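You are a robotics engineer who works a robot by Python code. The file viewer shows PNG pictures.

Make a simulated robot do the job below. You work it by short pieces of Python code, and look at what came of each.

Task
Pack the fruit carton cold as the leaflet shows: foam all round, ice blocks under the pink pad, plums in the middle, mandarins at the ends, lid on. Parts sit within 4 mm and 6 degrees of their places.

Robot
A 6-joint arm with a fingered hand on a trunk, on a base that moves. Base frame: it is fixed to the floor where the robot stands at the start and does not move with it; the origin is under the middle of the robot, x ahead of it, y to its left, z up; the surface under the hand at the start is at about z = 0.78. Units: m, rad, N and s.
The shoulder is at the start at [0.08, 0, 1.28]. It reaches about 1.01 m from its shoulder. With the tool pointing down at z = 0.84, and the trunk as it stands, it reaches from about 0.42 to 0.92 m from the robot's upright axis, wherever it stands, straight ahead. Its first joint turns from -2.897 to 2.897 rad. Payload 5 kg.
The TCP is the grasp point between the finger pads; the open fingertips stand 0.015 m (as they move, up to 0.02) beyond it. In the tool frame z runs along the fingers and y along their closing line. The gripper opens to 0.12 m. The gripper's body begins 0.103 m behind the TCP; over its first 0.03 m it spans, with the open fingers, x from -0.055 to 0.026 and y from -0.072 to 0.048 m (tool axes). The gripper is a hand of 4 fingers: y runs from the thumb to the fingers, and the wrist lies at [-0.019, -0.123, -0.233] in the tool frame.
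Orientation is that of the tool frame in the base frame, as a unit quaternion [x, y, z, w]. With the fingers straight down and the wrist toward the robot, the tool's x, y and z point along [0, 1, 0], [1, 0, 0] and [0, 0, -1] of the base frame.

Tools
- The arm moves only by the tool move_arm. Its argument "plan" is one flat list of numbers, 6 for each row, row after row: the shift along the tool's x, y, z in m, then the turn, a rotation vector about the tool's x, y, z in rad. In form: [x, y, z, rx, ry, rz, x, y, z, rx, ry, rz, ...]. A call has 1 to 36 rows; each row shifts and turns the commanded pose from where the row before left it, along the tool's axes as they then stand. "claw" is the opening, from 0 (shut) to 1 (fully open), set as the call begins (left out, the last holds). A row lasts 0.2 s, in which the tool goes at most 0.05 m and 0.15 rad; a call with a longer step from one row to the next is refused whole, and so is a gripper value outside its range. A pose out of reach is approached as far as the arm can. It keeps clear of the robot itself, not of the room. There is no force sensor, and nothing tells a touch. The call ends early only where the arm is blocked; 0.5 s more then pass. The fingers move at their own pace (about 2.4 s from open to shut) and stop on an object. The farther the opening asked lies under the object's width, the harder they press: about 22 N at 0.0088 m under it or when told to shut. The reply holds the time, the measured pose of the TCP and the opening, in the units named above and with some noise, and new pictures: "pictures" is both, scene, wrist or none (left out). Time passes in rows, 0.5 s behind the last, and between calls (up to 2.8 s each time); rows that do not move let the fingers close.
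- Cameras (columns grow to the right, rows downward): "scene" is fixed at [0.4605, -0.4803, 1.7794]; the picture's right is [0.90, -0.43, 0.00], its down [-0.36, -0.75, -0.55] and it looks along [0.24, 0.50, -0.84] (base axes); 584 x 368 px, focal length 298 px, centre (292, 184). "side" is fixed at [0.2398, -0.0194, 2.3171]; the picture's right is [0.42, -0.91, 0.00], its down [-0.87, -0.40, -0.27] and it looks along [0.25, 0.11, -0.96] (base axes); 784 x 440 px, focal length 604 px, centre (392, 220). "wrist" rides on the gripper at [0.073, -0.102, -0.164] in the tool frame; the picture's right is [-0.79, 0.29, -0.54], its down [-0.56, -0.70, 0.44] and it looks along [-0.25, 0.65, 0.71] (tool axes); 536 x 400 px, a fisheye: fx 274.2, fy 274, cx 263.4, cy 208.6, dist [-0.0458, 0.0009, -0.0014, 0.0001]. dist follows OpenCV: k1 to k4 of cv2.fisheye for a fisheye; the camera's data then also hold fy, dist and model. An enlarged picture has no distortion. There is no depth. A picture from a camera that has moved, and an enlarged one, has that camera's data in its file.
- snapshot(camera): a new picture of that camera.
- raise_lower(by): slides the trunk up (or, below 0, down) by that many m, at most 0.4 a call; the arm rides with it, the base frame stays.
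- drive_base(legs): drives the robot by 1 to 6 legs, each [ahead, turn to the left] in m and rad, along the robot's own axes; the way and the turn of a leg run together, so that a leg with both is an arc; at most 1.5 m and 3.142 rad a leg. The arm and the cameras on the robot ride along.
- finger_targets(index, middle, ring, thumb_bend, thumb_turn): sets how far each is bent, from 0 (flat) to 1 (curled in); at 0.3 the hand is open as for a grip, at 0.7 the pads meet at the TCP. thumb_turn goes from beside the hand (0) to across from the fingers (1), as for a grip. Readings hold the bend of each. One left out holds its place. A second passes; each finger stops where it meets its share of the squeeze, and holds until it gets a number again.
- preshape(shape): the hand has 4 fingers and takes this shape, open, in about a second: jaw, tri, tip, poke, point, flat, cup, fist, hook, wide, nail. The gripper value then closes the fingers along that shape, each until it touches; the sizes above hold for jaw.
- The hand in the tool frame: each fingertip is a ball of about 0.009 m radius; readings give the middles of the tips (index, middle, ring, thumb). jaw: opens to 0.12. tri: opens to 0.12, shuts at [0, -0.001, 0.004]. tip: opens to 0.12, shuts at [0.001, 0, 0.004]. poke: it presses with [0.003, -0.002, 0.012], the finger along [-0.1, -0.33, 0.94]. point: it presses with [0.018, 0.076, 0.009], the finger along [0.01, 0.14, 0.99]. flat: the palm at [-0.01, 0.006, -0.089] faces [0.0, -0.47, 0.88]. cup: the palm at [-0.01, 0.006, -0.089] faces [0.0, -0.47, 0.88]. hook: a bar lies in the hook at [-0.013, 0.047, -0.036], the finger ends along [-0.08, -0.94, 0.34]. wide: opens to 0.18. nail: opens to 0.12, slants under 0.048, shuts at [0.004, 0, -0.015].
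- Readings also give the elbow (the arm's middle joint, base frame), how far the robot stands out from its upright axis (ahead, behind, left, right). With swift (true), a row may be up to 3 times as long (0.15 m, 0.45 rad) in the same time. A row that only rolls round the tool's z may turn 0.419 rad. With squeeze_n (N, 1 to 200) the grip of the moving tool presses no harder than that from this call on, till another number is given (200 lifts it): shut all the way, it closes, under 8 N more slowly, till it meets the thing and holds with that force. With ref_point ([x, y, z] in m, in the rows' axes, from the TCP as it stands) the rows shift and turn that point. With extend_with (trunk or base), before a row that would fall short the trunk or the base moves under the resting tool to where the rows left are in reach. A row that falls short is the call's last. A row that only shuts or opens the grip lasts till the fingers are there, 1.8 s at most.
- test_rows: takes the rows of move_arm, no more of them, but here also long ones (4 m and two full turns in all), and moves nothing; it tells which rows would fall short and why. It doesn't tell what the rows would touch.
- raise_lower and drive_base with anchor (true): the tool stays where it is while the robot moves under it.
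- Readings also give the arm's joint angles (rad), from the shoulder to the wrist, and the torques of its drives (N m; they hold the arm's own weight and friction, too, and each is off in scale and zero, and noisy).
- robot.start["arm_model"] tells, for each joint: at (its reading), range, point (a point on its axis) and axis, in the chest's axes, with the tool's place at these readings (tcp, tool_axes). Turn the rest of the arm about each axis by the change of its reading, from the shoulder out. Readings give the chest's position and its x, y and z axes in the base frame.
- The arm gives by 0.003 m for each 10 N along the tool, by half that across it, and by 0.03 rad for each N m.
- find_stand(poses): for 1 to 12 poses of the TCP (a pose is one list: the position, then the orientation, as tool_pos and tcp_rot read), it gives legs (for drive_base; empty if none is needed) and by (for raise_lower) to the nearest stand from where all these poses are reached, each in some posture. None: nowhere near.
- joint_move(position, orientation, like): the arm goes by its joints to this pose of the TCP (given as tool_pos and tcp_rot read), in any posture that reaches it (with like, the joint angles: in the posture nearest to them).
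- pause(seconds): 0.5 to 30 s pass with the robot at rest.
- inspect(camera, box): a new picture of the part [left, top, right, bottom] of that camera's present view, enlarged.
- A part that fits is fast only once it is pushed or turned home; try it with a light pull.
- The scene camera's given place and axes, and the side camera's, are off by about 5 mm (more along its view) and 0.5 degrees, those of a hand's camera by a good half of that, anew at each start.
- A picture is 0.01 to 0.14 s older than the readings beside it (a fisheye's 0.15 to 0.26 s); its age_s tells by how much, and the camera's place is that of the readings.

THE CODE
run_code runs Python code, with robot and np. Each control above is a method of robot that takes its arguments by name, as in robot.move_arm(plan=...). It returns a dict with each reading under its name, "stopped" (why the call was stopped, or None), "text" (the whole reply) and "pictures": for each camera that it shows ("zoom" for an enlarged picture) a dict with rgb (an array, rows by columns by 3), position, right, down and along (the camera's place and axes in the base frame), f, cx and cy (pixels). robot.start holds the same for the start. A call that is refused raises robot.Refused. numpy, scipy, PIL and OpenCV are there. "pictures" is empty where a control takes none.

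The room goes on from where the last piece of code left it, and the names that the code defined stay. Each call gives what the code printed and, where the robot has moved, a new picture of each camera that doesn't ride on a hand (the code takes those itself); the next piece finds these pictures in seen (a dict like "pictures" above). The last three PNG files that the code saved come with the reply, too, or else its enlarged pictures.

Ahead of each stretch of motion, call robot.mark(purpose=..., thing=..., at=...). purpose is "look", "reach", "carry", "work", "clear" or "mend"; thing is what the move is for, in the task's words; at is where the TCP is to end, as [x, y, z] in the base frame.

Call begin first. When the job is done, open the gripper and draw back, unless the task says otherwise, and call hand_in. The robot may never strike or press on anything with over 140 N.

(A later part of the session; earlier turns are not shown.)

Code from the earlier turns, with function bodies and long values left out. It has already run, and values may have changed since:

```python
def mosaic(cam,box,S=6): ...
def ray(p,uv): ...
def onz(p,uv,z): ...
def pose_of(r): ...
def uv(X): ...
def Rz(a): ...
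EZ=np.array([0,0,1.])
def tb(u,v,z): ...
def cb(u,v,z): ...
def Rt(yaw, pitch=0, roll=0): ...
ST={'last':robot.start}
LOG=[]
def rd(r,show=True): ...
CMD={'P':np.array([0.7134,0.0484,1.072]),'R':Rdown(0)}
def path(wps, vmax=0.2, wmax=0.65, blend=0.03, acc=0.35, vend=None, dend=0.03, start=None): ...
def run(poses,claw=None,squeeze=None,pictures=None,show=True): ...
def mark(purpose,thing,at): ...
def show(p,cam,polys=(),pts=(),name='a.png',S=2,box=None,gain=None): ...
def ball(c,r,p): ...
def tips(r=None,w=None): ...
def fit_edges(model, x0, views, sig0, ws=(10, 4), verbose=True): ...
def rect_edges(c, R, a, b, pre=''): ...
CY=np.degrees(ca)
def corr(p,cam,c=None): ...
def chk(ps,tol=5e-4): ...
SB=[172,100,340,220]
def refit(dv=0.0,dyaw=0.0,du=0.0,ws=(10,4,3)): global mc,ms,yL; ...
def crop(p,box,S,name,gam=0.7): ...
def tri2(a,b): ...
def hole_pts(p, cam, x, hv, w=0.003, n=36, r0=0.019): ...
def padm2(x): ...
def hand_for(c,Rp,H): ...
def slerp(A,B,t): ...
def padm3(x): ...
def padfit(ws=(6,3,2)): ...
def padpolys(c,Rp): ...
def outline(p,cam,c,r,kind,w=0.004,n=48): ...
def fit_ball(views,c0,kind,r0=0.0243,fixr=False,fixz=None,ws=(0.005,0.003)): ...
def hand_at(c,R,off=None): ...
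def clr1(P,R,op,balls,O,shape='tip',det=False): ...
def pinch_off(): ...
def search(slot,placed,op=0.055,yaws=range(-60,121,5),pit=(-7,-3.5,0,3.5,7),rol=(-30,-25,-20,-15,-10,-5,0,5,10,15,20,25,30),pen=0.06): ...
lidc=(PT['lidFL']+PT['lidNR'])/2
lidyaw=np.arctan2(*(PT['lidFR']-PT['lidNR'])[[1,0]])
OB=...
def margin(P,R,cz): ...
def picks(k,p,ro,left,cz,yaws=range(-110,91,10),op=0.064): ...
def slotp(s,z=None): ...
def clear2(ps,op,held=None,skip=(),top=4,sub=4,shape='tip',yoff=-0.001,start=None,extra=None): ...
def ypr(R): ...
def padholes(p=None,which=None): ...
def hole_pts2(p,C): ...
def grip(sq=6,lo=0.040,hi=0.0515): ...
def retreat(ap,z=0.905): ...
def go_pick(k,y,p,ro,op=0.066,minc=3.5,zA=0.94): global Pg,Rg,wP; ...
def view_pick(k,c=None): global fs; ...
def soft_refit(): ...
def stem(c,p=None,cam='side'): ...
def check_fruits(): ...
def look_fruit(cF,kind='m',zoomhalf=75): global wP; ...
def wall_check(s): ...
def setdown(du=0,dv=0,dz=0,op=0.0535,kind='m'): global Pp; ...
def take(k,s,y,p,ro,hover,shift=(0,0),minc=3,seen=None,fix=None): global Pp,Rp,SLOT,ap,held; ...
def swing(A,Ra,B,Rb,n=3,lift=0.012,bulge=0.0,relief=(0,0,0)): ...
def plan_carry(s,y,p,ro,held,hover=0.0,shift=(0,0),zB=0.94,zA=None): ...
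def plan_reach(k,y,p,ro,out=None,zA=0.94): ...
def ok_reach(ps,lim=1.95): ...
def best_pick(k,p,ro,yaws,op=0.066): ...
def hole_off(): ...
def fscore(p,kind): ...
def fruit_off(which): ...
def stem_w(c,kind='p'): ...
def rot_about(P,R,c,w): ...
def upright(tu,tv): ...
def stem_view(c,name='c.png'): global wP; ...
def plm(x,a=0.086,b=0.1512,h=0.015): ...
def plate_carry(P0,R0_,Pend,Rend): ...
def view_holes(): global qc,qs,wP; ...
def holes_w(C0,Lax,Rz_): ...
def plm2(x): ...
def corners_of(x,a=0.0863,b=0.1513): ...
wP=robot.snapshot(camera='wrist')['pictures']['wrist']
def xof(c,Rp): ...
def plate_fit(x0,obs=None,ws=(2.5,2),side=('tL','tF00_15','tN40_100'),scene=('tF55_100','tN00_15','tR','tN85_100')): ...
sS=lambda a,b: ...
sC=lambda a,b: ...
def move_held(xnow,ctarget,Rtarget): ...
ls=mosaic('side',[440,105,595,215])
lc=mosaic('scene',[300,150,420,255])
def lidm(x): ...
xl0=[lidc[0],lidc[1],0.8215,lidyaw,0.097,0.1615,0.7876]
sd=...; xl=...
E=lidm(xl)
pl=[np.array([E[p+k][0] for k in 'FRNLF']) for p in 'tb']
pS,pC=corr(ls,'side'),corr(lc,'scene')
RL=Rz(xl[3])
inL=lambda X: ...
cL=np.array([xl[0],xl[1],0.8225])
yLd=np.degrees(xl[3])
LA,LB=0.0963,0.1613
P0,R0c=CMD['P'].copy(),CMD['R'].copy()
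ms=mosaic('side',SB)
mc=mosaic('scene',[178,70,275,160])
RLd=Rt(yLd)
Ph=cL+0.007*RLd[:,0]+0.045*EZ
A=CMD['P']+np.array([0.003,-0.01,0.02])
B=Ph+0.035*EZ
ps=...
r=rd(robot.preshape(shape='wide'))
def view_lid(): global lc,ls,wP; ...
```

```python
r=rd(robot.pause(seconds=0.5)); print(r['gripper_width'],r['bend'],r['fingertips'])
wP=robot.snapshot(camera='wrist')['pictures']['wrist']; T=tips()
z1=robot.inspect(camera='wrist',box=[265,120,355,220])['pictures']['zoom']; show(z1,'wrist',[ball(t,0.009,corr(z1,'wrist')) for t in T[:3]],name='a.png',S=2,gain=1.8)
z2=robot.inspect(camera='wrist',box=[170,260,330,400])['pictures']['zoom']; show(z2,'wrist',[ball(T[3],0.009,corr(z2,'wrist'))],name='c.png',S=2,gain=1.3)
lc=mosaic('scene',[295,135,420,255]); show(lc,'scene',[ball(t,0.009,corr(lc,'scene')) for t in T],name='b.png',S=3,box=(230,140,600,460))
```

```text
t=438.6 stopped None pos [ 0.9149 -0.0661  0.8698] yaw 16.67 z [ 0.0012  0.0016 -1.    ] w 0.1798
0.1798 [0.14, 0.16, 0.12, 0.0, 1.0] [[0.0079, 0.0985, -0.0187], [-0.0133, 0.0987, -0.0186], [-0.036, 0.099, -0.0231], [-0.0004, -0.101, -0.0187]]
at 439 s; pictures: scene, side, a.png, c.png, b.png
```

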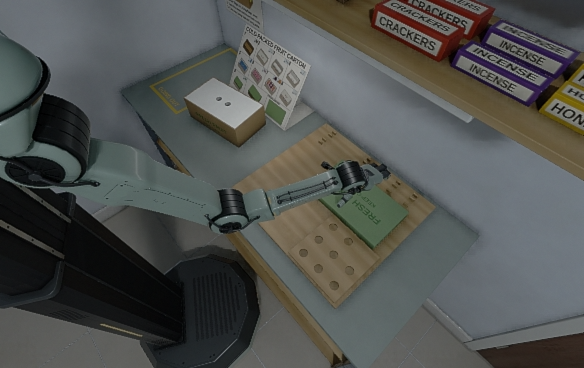

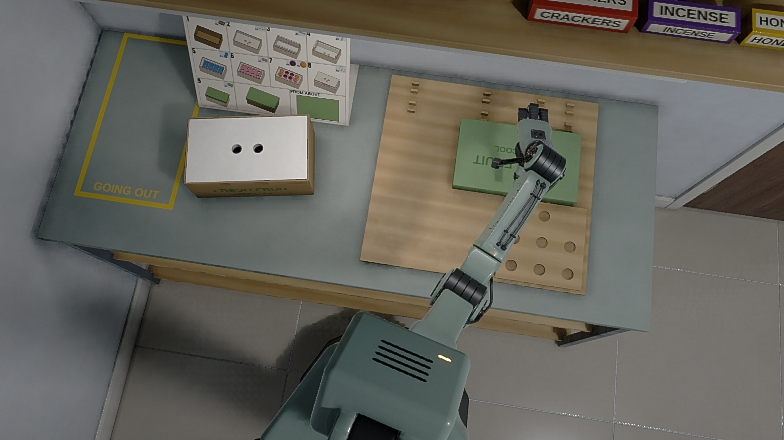

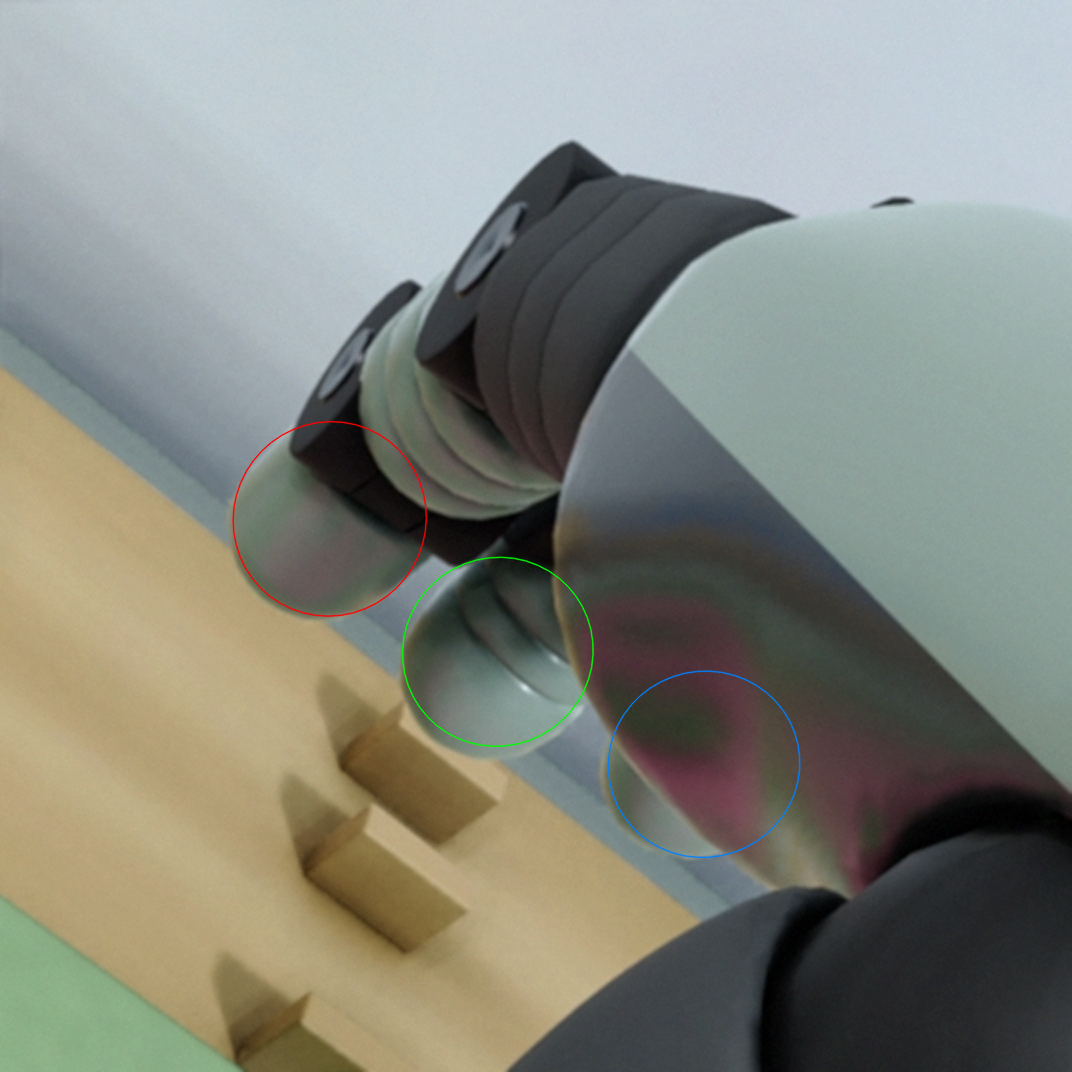

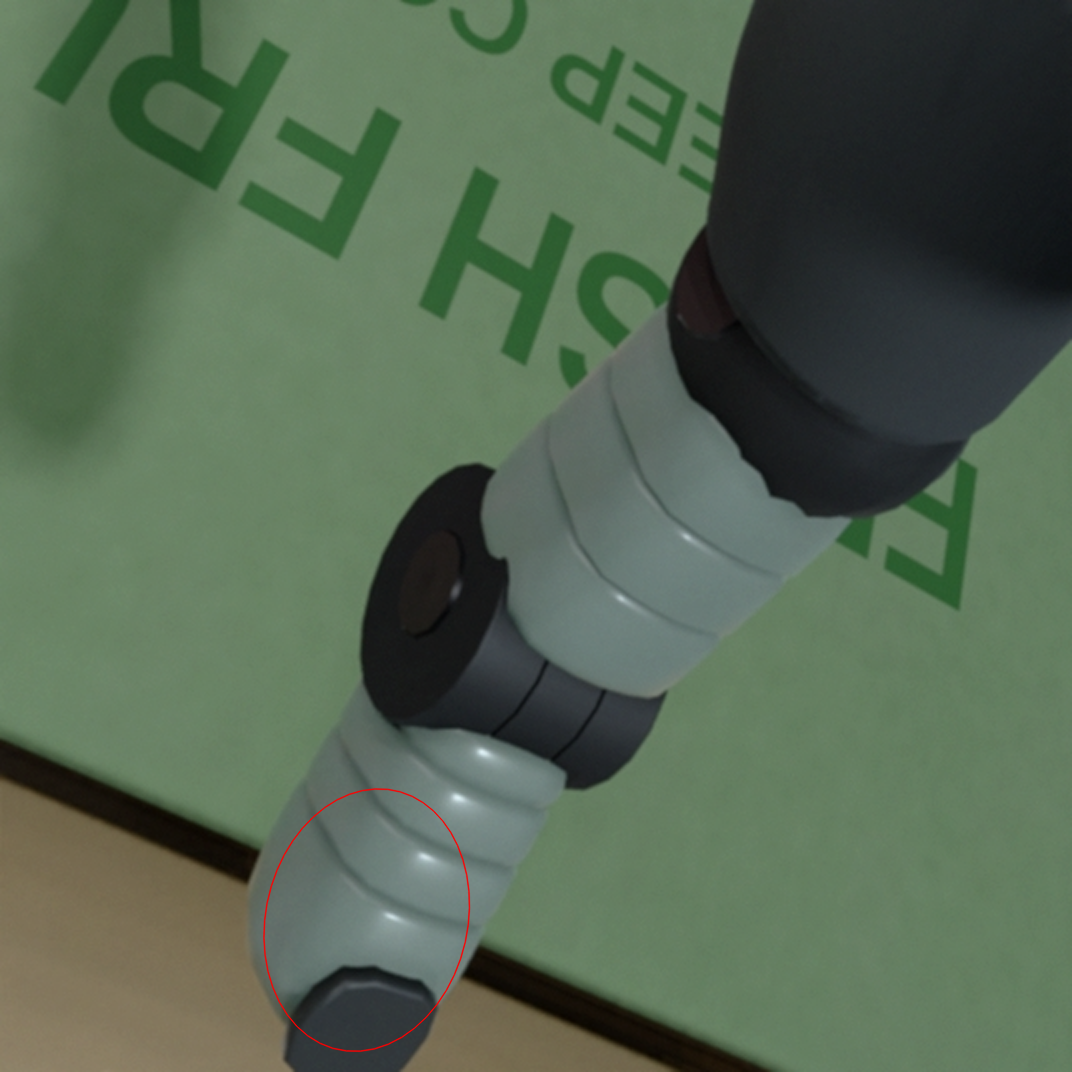

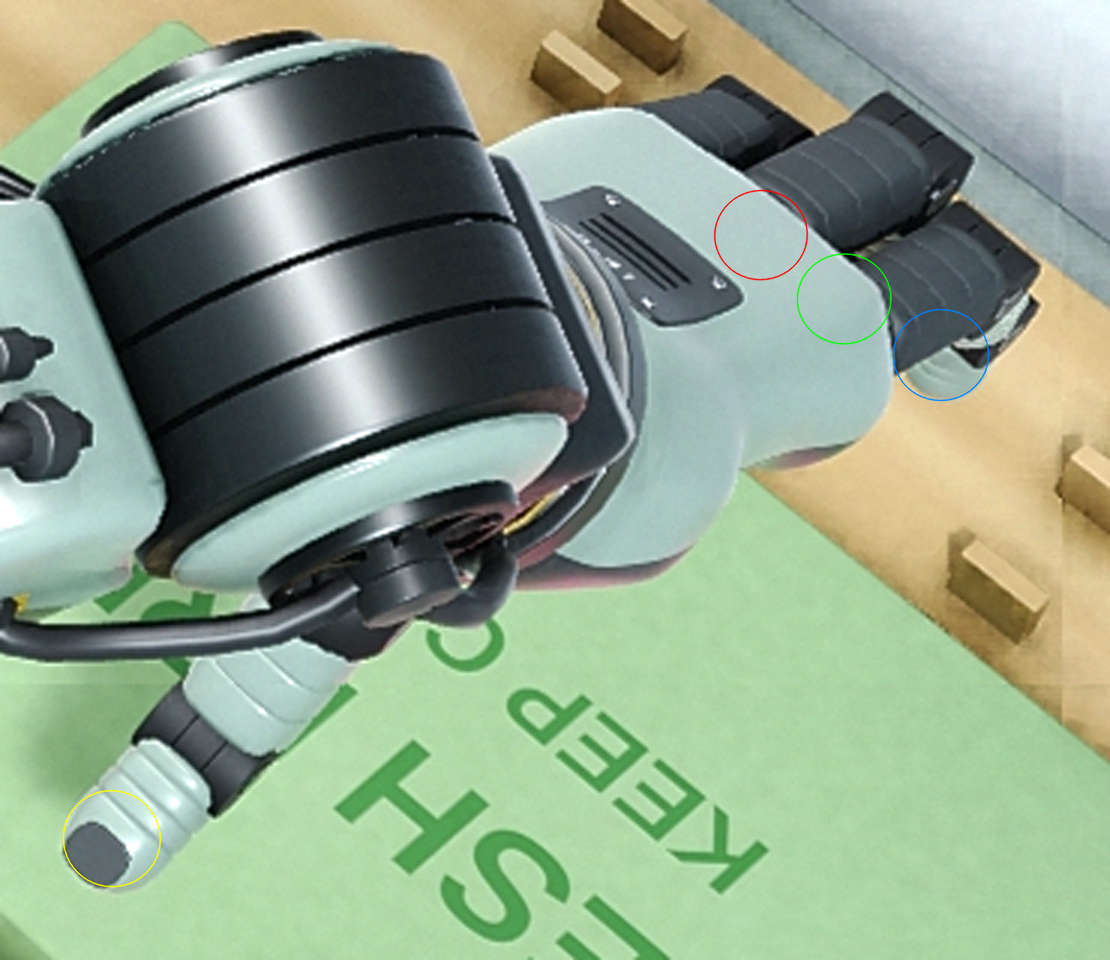

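```python
import inspect as _i
view_lid()
```

```text
tips in lid frame [[98.0, 14.8, 66.2], [98.2, -6.4, 66.0], [98.5, -29.1, 70.5], [-101.5, 6.5, 65.8]]
at 439 s; pictures: a.png, b.png, c.png
```

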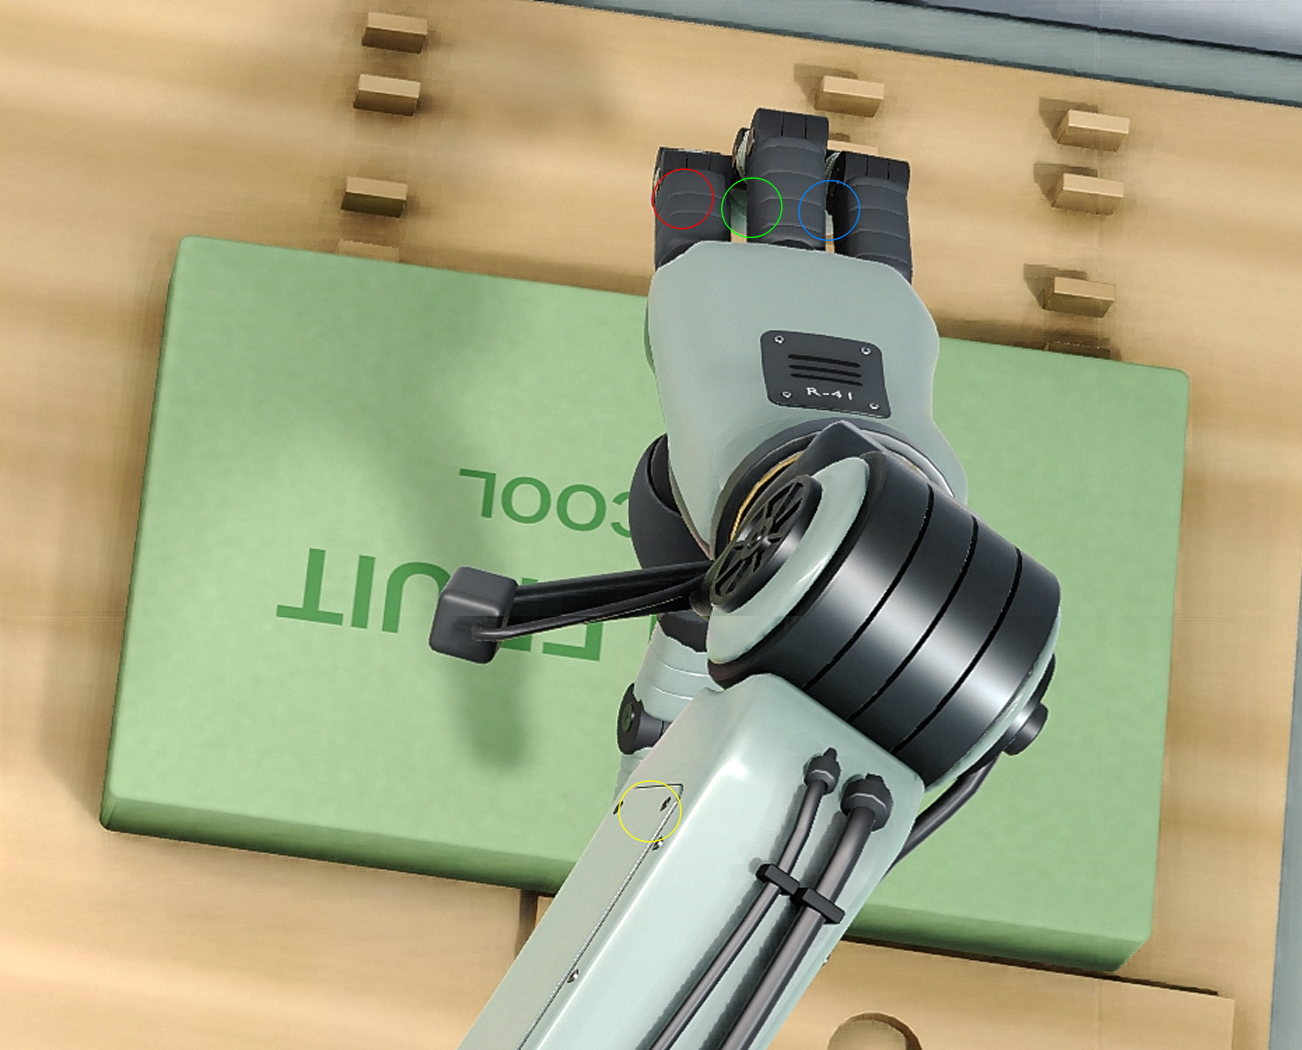

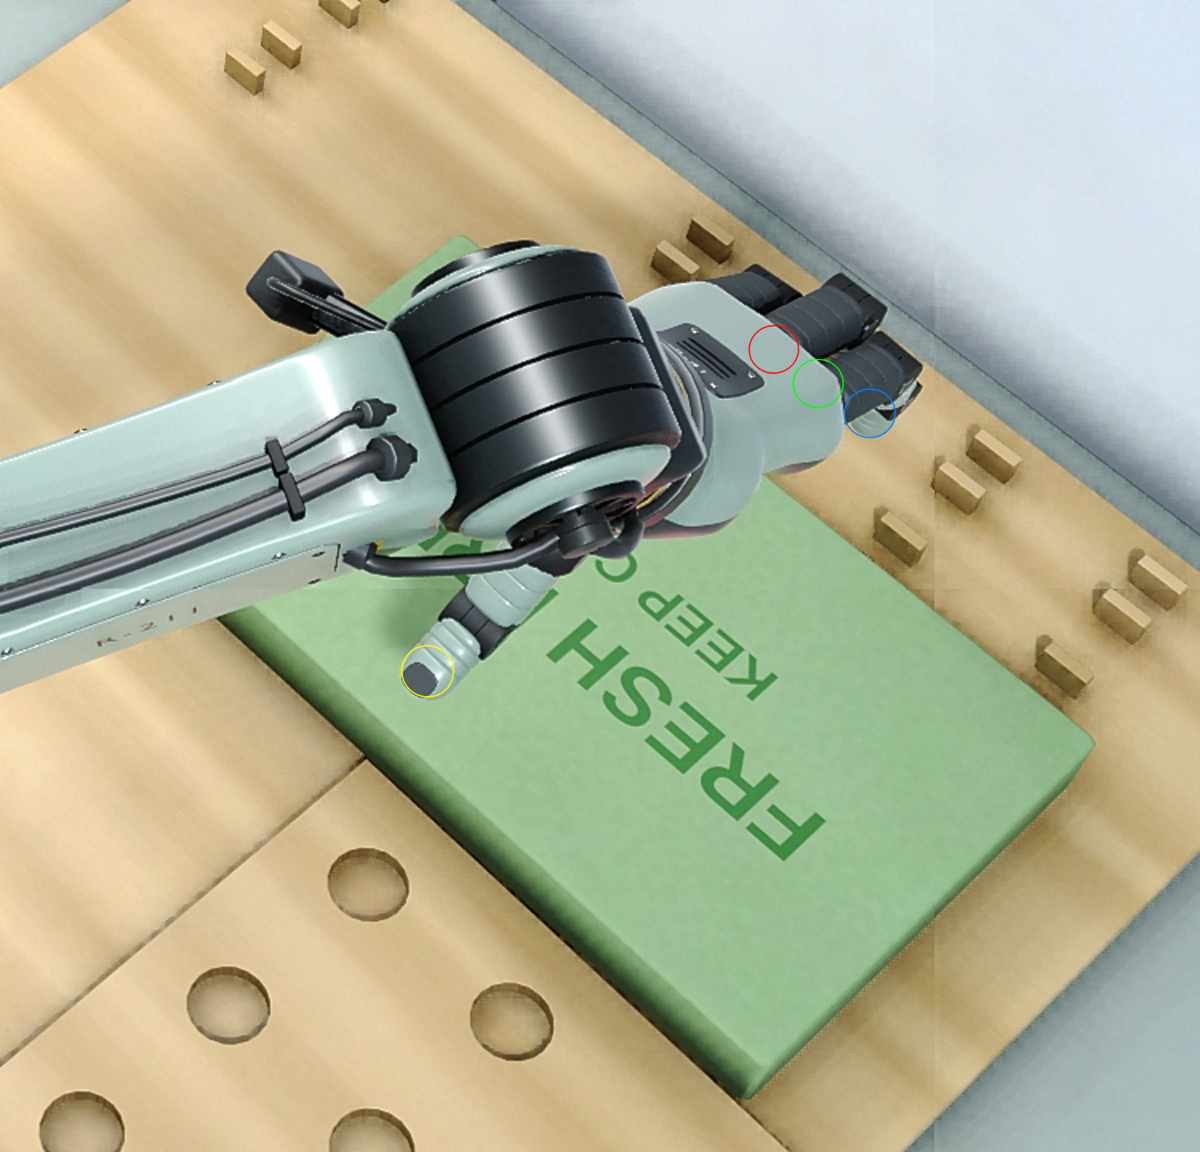

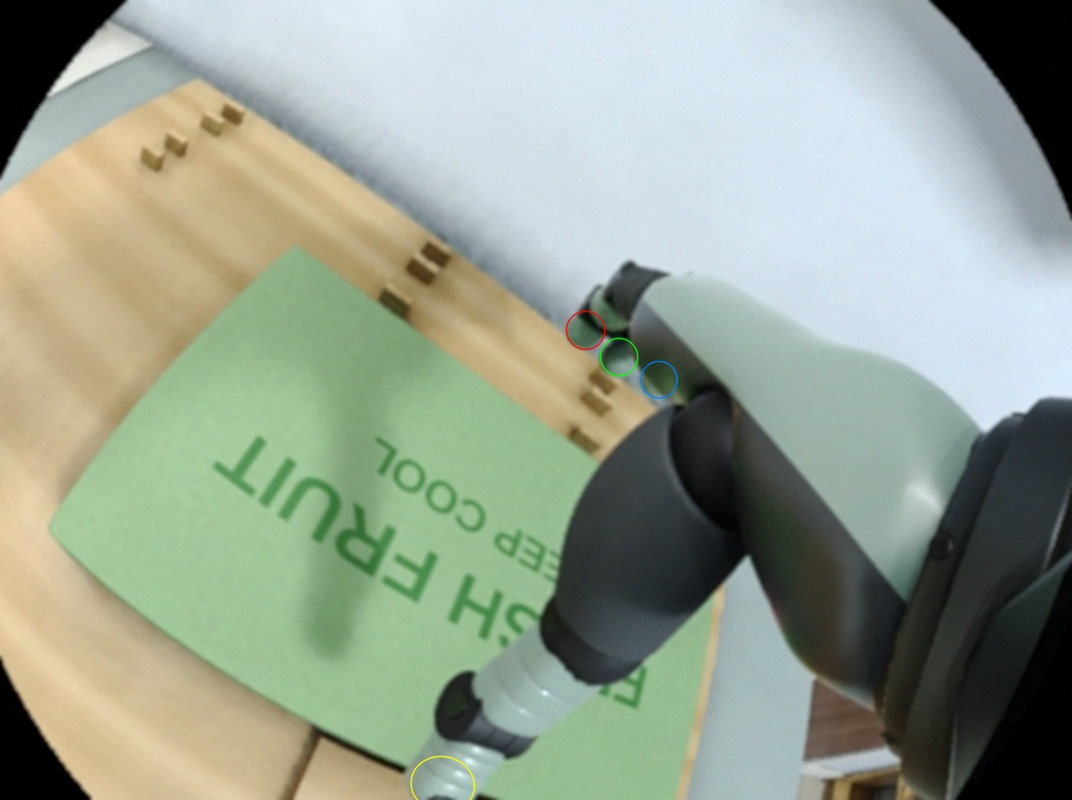

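```python
P,R=pose_of(ST['last'])
def tri_(obs):
    A=np.zeros((3,3)); b=np.zeros(3)
    for c,px in obs:
        d=ray(c,*px) if ray.__code__.co_argcount>=3 else ray(c,px)
        if isinstance(d,tuple): d=d[1]
        d=np.array(d)/np.linalg.norm(d); M=np.eye(3)-np.outer(d,d); A+=M; b+=M@np.array(c['position'])
    return np.linalg.solve(A,b)
cs_=corr(ls,'side'); cc_=corr(lc,'scene'); cw_=corr(wP,'wrist')
X=tri_([(cs_,(628/1.4,720/1.4)),(cw_,(457/2,705/2))])
print('IP pin left (tool)',np.round(1000*R.T@(X-P),1))
seenk=set()
for L in LOG:
    if 'bend' in L:
        k=(L.get('shape'),tuple(np.round(L['bend'],1)))
        if k not in seenk:
            seenk.add(k); print(L.get('shape'),L['bend'],np.round(1000*np.array(L['fingertips']))[:,1:].tolist())
```

```text
IP pin left (tool) [ 10.8 -78.5 -32.5]
tip [0.32, 0.9, 0.94, 0.3, 0.97] [[64.0, 5.0], [-4.0, -50.0], [-9.0, -63.0], [-71.0, 2.0]]
tip [0.63, 0.94, 0.96, 0.59, 1.0] [[20.0, 4.0], [-5.0, -57.0], [-8.0, -67.0], [-24.0, 3.0]]
tip [0.62, 0.98, 0.99, 0.61, 1.0] [[20.0, 5.0], [-4.0, -65.0], [-8.0, -73.0], [-24.0, 3.0]]
tri [0.3, 0.33, 0.95, 0.34, 0.98] [[68.0, 4.0], [65.0, 6.0], [-8.0, -66.0], [-68.0, 2.0]]
tri [0.59, 0.59, 0.95, 0.59, 1.0] [[26.0, 5.0], [26.0, 5.0], [-8.0, -65.0], [-27.0, 4.0]]
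tri [0.66, 0.66, 0.98, 0.67, 1.0] [[15.0, 4.0], [14.0, 4.0], [-8.0, -70.0], [-14.0, 4.0]]
tri [0.65, 0.66, 0.96, 0.66, 1.0] [[15.0, 5.0], [15.0, 4.0], [-8.0, -67.0], [-15.0, 4.0]]
tri [0.67, 0.67, 0.95, 0.64, 1.0] [[13.0, 4.0], [13.0, 5.0], [-8.0, -64.0], [-20.0, 4.0]]
tip [0.32, 0.91, 0.95, 0.33, 0.98] [[67.0, 4.0], [-4.0, -53.0], [-8.0, -66.0], [-67.0, 3.0]]
tip [0.67, 0.97, 0.99, 0.65, 1.0] [[13.0, 5.0], [-3.0, -65.0], [-8.0, -72.0], [-16.0, 2.0]]
tip [0.67, 1.0, 1.0, 0.66, 1.0] [[12.0, 5.0], [-3.0, -69.0], [-6.0, -78.0], [-17.0, 3.0]]
tip [0.4, 0.94, 0.96, 0.37, 0.98] [[52.0, 6.0], [-4.0, -57.0], [-8.0, -67.0], [-56.0, 4.0]]
tip [0.46, 0.97, 0.98, 0.45, 1.0] [[44.0, 4.0], [-4.0, -63.0], [-8.0, -71.0], [-50.0, 3.0]]
tip [0.46, 1.0, 1.0, 0.46, 1.0] [[44.0, 4.0], [-3.0, -70.0], [-5.0, -78.0], [-49.0, 3.0]]
fingers [0.46, 1.0, 1.0, 0.35, 1.0] [[44.0, 4.0], [-3.0, -70.0], [-5.0, -78.0], [-58.0, 4.0]]
fingers [0.46, 0.97, 1.0, 0.34, 1.0] [[44.0, 4.0], [-3.0, -63.0], [-5.0, -78.0], [-72.0, 1.0]]
fingers [0.46, 0.93, 1.0, 0.33, 1.0] [[44.0, 4.0], [-3.0, -56.0], [-5.0, -78.0], [-72.0, 1.0]]
fingers [0.46, 0.81, 1.0, 0.33, 1.0] [[44.0, 5.0], [6.0, -33.0], [-5.0, -78.0], [-72.0, 1.0]]
fingers [0.46, 0.74, 1.0, 0.33, 1.0] [[44.0, 4.0], [10.0, -13.0], [-5.0, -78.0], [-72.0, 1.0]]
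fingers [0.46, 0.62, 1.0, 0.33, 1.0] [[44.0, 4.0], [22.0, 2.0], [-5.0, -78.0], [-72.0, 1.0]]
tri [0.46, 0.46, 0.95, 0.46, 1.0] [[44.0, 4.0], [45.0, 4.0], [-8.0, -66.0], [-45.0, 4.0]]
point [0.25, 0.97, 0.97, 0.99, 0.6] [[80.0, -2.0], [-9.0, -62.0], [-13.0, -69.0], [41.0, -33.0]]
point [0.26, 1.0, 1.0, 1.0, 0.86] [[77.0, -1.0], [-8.0, -68.0], [-12.0, -74.0], [37.0, -32.0]]
tri [0.31, 0.36, 0.95, 0.33, 0.96] [[69.0, 4.0], [60.0, 5.0], [-9.0, -66.0], [-64.0, 3.0]]
tri [0.55, 0.55, 0.97, 0.52, 1.0] [[30.0, 5.0], [32.0, 4.0], [-8.0, -69.0], [-39.0, 4.0]]
tri [0.36, 0.37, 0.95, 0.36, 0.98] [[60.0, 5.0], [59.0, 4.0], [-8.0, -66.0], [-61.0, 4.0]]
tri [0.54, 0.55, 0.99, 0.52, 1.0] [[32.0, 5.0], [32.0, 6.0], [-8.0, -72.0], [-37.0, 4.0]]
tip [0.45, 0.93, 0.95, 0.46, 1.0] [[46.0, 5.0], [-4.0, -55.0], [-9.0, -65.0], [-47.0, 3.0]]
tip [0.54, 0.93, 0.95, 0.48, 1.0] [[32.0, 4.0], [-4.0, -55.0], [-9.0, -65.0], [-43.0, 4.0]]
tip [0.57, 0.94, 0.96, 0.52, 1.0] [[29.0, 4.0], [-4.0, -58.0], [-8.0, -66.0], [-36.0, 3.0]]
tip [0.57, 1.0, 1.0, 0.53, 1.0] [[28.0, 5.0], [-3.0, -68.0], [-6.0, -77.0], [-36.0, 3.0]]
wide [0.16, 0.19, 0.18, 0.0, 1.0] [[96.0, -18.0], [92.0, -15.0], [92.0, -17.0], [-100.0, -19.0]]
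wide [0.14, 0.16, 0.12, 0.0, 1.0] [[98.0, -19.0], [99.0, -19.0], [99.0, -23.0], [-101.0, -19.0]]
at 439 s; pictures: none, as the robot has not moved
```

```python
from PIL import Image
a=robot.snapshot(camera='side')['pictures']['side']; b=robot.snapshot(camera='scene')['pictures']['scene']
Image.fromarray(a['rgb']).resize((1568,880),Image.LANCZOS).save('a.png')
Image.fromarray(b['rgb']).resize((1460,920),Image.LANCZOS).save('b.png')
print({k:(v if not hasattr(v,'shape') else np.round(v,3).tolist()) for k,v in OB.items()})
print(uv(cL), uv(np.array([0.6215,0.561,0.89])), uv(np.array([0.168,-0.016,0])))
print(robot.start['arm_model'])
```

```text
{'lid': (array([ 0.9174, -0.0726,  0.805 ]), array([[ 0.9581, -0.2865,  0.    ],
       [ 0.2865,  0.9581,  0.    ],
       [ 0.    ,  0.    ,  1.    ]]), array([0.0963, 0.1613, 0.0175])), 'board': (array([ 0.7405, -0.2148,  0.79  ]), array([[ 0.9615, -0.2748,  0.    ],
       [ 0.2748,  0.9615,  0.    ],
       [ 0.    ,  0.    ,  1.    ]]), array([0.105, 0.105, 0.006]))}
[ 0.8621 -0.3219  0.8225] [0.7517 0.3686 0.89  ] [ 0.1571 -0.0616  0.    ]
{'at': [-0.0576, 0.79622, 0.0, 1.86, -0.03822, -2.0101, 0.02967], 'range': [[-2.86234, 2.86234], [-1.15192, 2.16421], [0.0, 0.0], [0.03491, 2.56563], [-2.86234, 2.86234], [-2.00713, 2.00713], [-3.00197, 3.00197]], 'point': [[0.0799, 0.0, 0.1051], [0.0799, 0.0, 0.0001], [0.167, 0.005, -0.0853], [0.3974, 0.0183, -0.257], [0.4822, 0.0232, -0.1788], [0.5899, 0.0294, 0.0256], [0.6321, 0.0294, -0.0303]], 'axis': [[0.0001, 0.0, -1.0], [0.0576, -0.9983, 0.0], [0.0, 0.0, 0.0], [0.0576, -0.9983, 0.0], [0.4657, 0.0269, 0.8845], [0.0238, -0.9996, 0.0178], [0.6026, 0.0001, -0.798]], 'slides': [False, False, False, False, False, False, False], 'tcp': [0.713, 0.0489, -0.2073], 'tool_axes': [[-0.0001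, 1.0, 0.0001], [1.0, 0.0001, 0.001], [0.001, 0.0001, -1.0]]}
at 439 s; pictures: a.png, b.png
```

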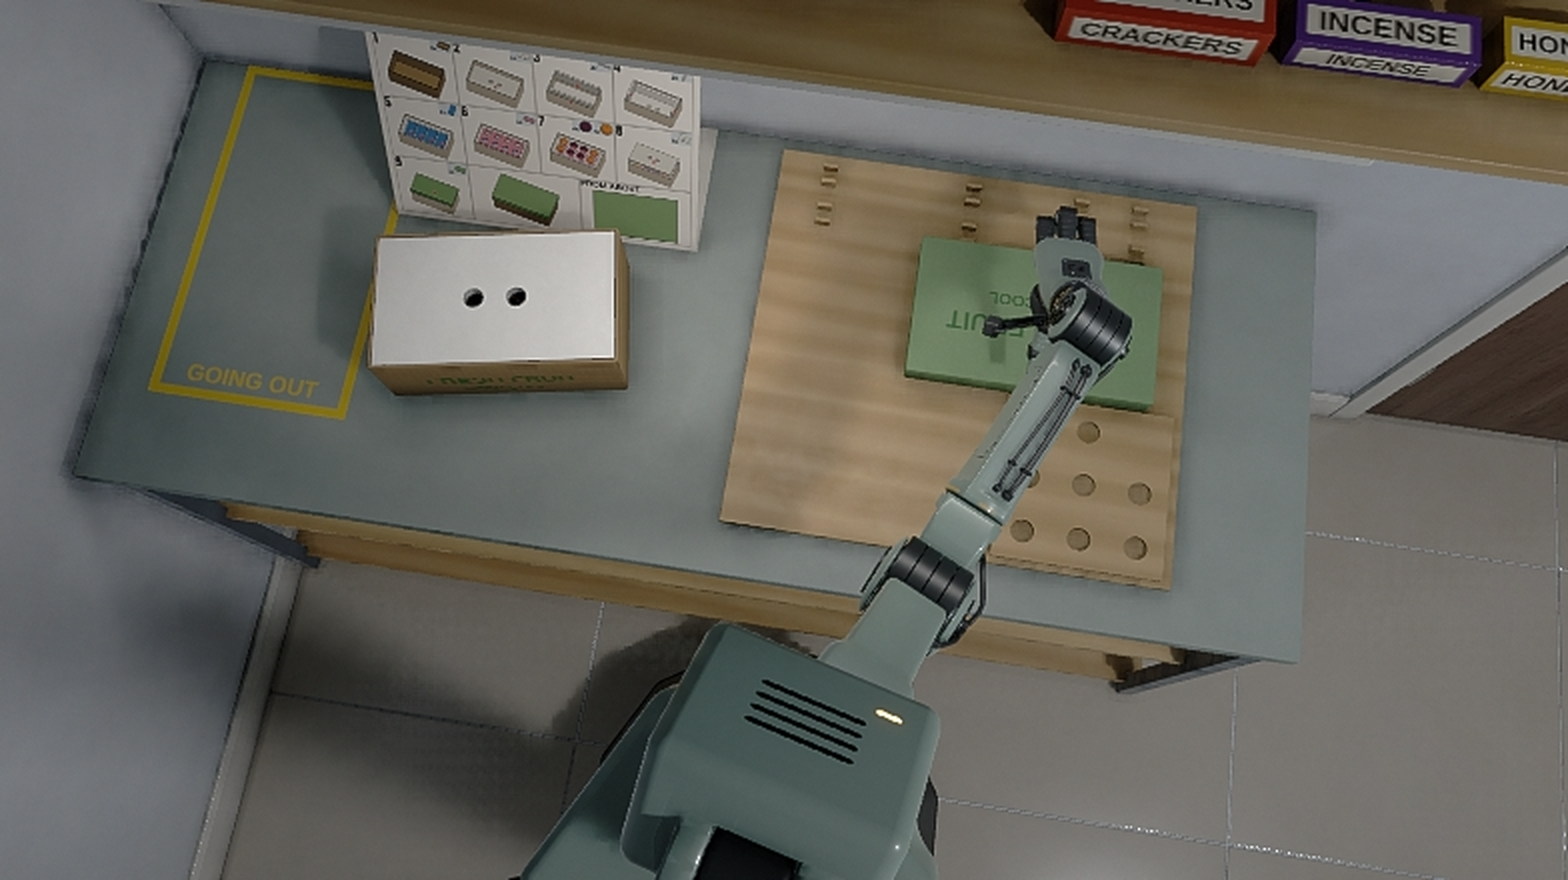

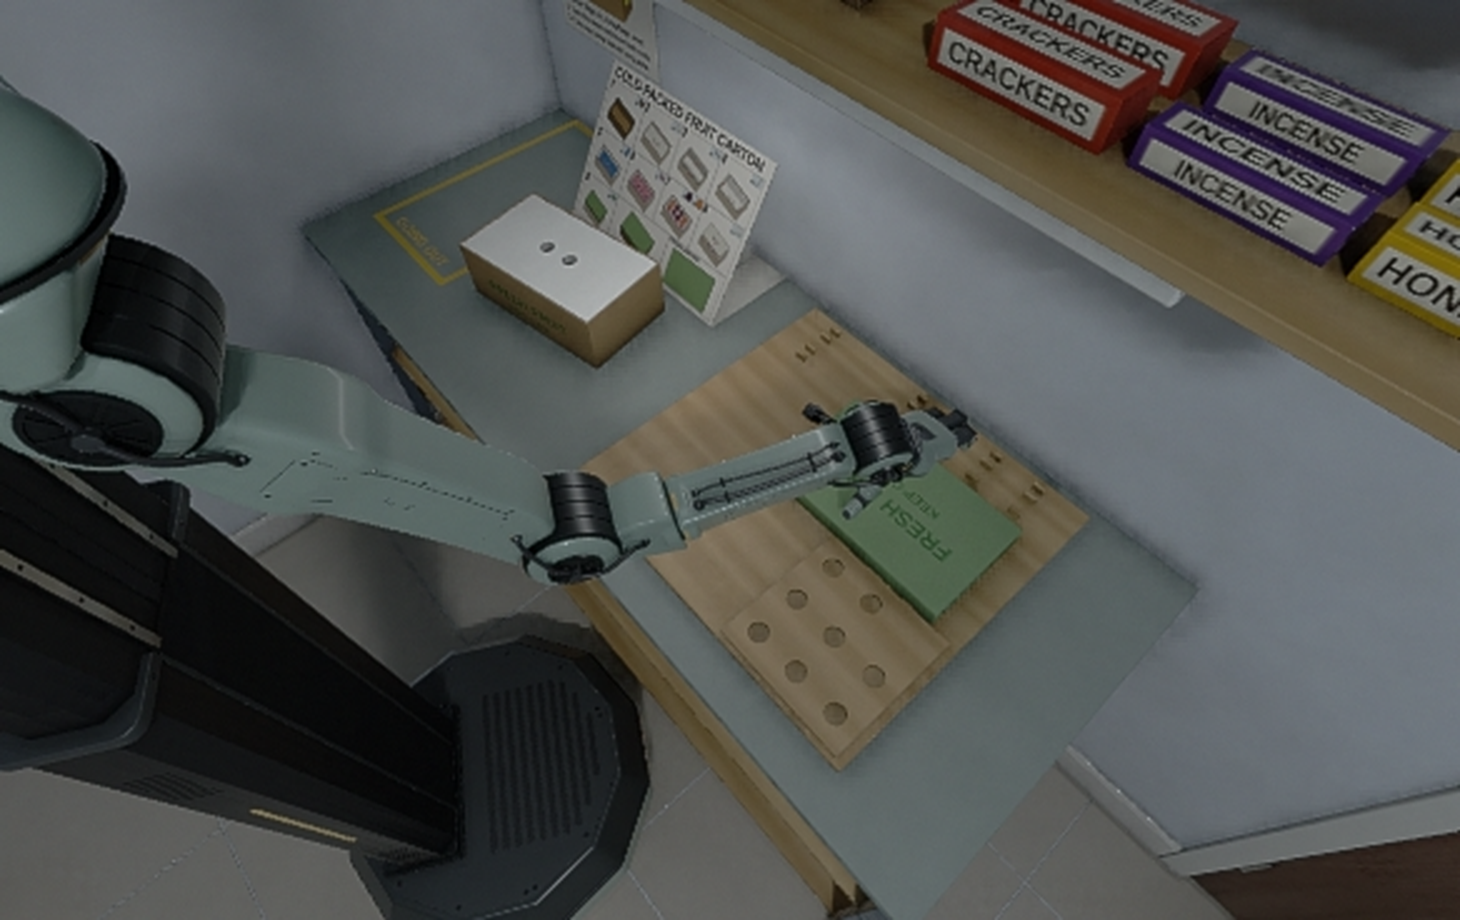

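```python
m=mosaic('side',[180,10,360,130]); Image.fromarray(m['rgb']).crop((0,0,1100,720)).resize((1650,1080),Image.LANCZOS).save('a.png')
m2=mosaic('scene',[215,0,315,130]); Image.fromarray(m2['rgb']).crop((0,0,600,780)).resize((1050,1365),Image.LANCZOS).save('b.png')
ca_=corr(a,'side')
for nm,px,z in [('tray FL',(721,520),0.7876),('tray FR',(1171,587),0.7876),('tray BR',(1197,208),0.7876),('tray BL',(783,151),0.7876),('table FR',(1298,662),0.779),('table BR',(1316,212),0.779),('table FL',(75,474),0.779),('board BR',(1175,417),0.796),('board FR',(1167,581),0.796)]:
    print(nm,uv(onz(ca_,(px[0]/2,px[1]/2),z)))
```

```text
tray FL [0.5346 0.0452 0.7876]
tray FR [ 0.5407 -0.5332  0.7876]
tray BR [ 1.0755 -0.5296  0.7876]
tray BL [1.0707 0.0516 0.7876]
table FR [ 0.4734 -0.6999  0.779 ]
table BR [ 1.1006 -0.6962  0.779 ]
table FL [0.4613 0.8923 0.779 ]
board BR [ 0.7641 -0.5193  0.796 ]
board FR [ 0.5458 -0.5252  0.796 ]
at 439 s; pictures: a.png, b.png
```

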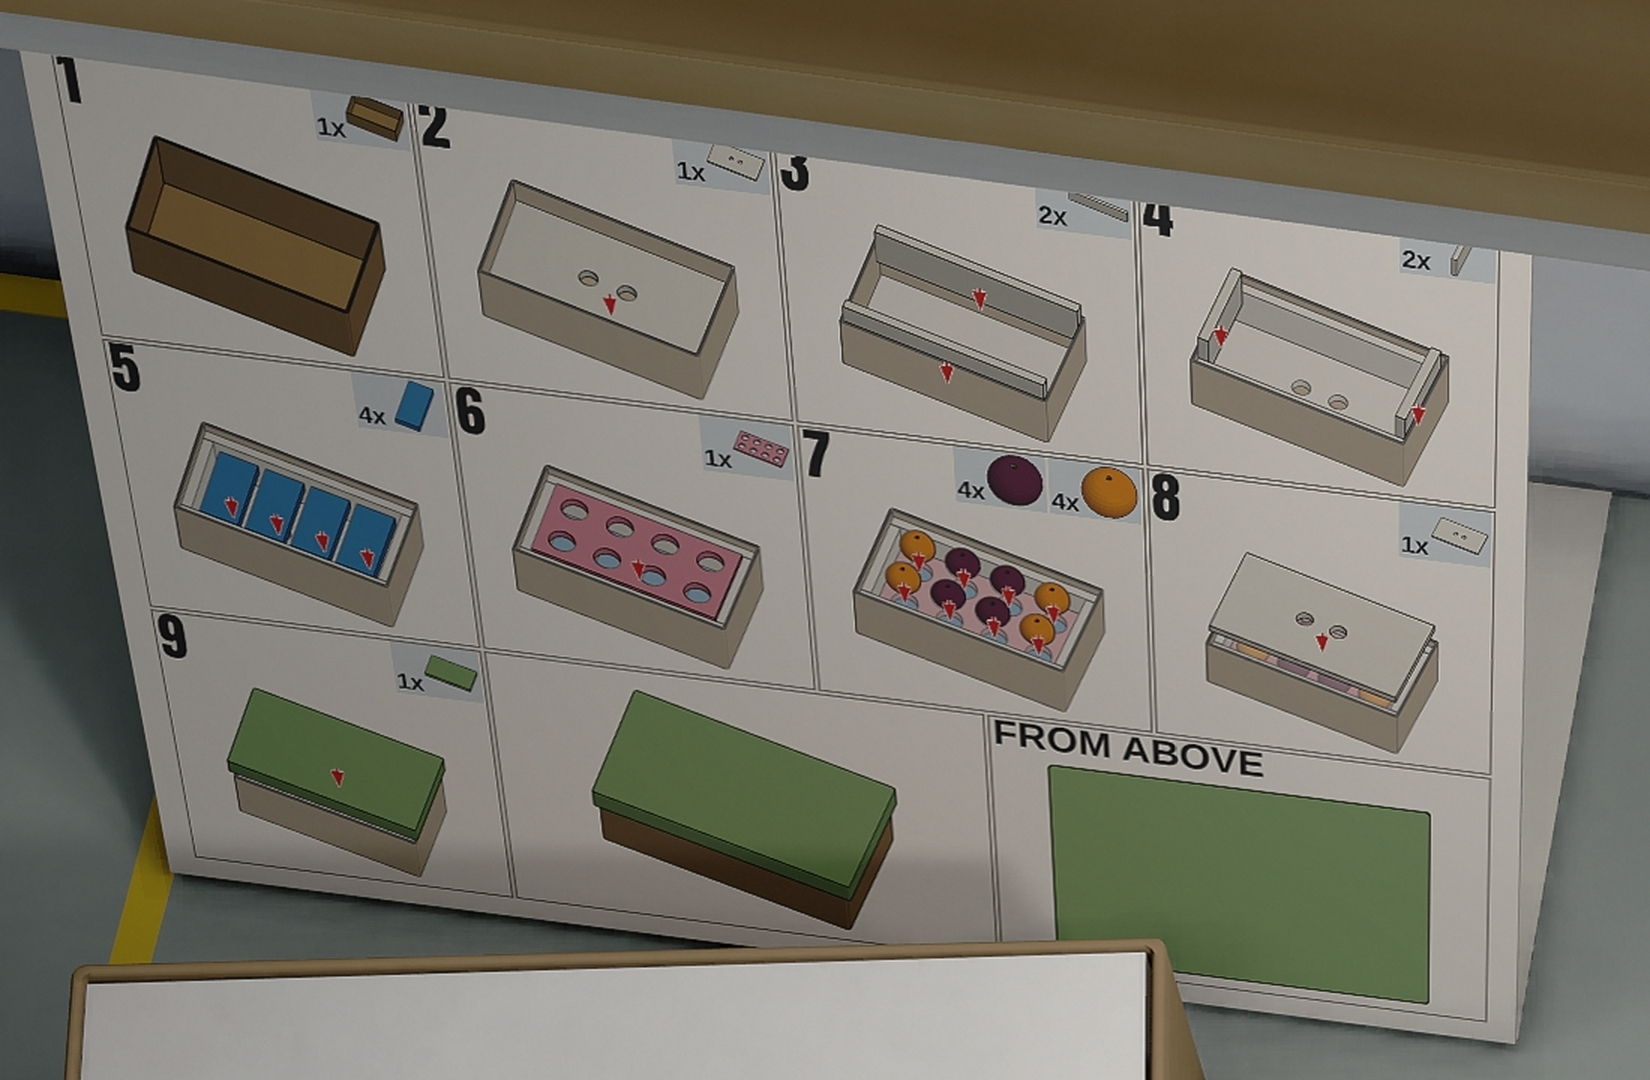

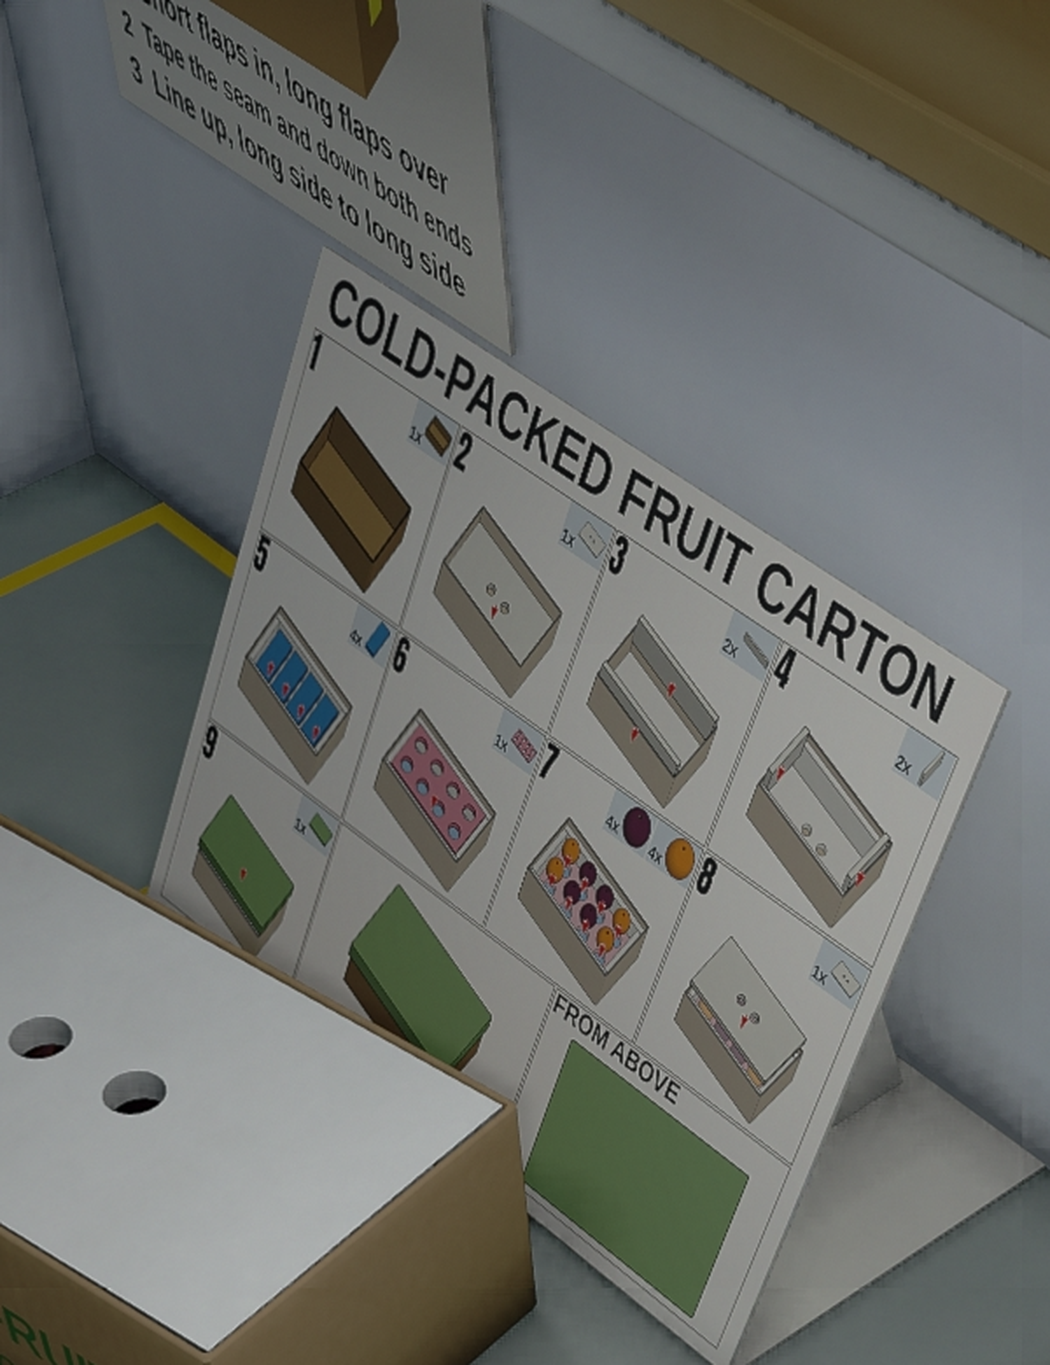

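```python
mark('reach','lid',cL)
r=rd(robot.finger_targets(index=0.04,middle=0.06,ring=0.0,thumb_bend=0.08))
print(r['bend'],np.round(1000*np.array(r['fingertips']),1))
```

```text
t=439.9 stopped None pos [ 0.9149 -0.0661  0.8698] yaw 16.67 z [ 0.0012  0.0016 -1.    ] w 0.1775
[0.13, 0.19, 0.14, 0.11, 1.0] [[ 13.2  99.  -15.8]
 [-13.6  92.8  -8.1]
 [-40.7  98.2 -17. ]
 [-17.1 -91.1 -11. ]]
at 440 s; pictures: scene, side
```

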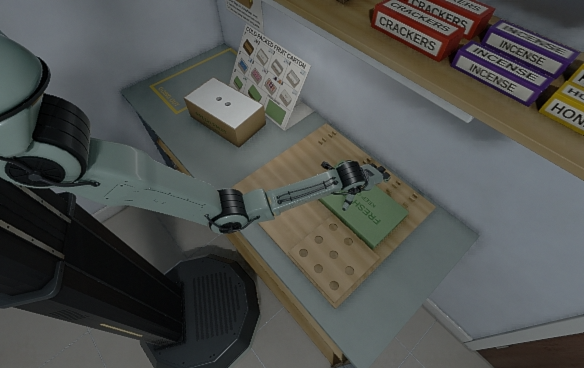

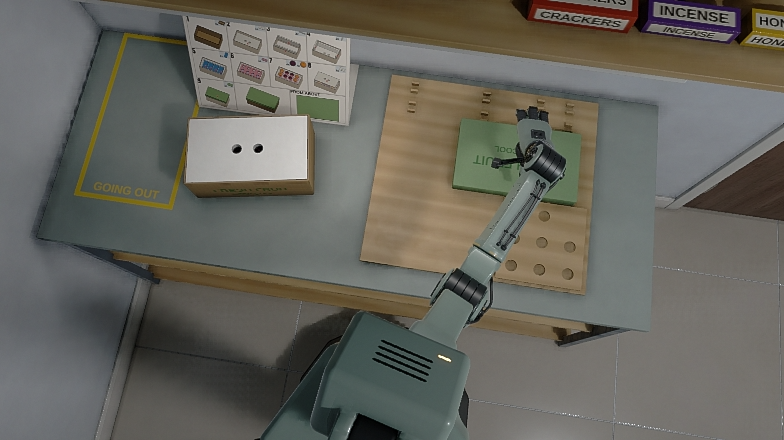

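```python
r=rd(robot.pause(seconds=0.5))
print(r['bend'],np.round(1000*np.array(r['fingertips']),1))
view_lid()
```

```text
t=440.4 stopped None pos [ 0.9149 -0.0661  0.8698] yaw 16.67 z [ 0.0012  0.0016 -1.    ] w 0.1738
[0.11, 0.2, 0.11, 0.2, 1.0] [[ 13.4 101.5 -16.9]
 [-13.8  91.2  -4.9]
 [-40.5 100.6 -18.4]
 [-21.3 -84.1  -6.9]]
tips in lid frame [[101.0, 20.3, 64.4], [90.7, -6.8, 52.3], [100.1, -33.6, 65.8], [-84.6, -14.4, 54.0]]
at 440 s; pictures: scene, side, a.png, b.png, c.png
```

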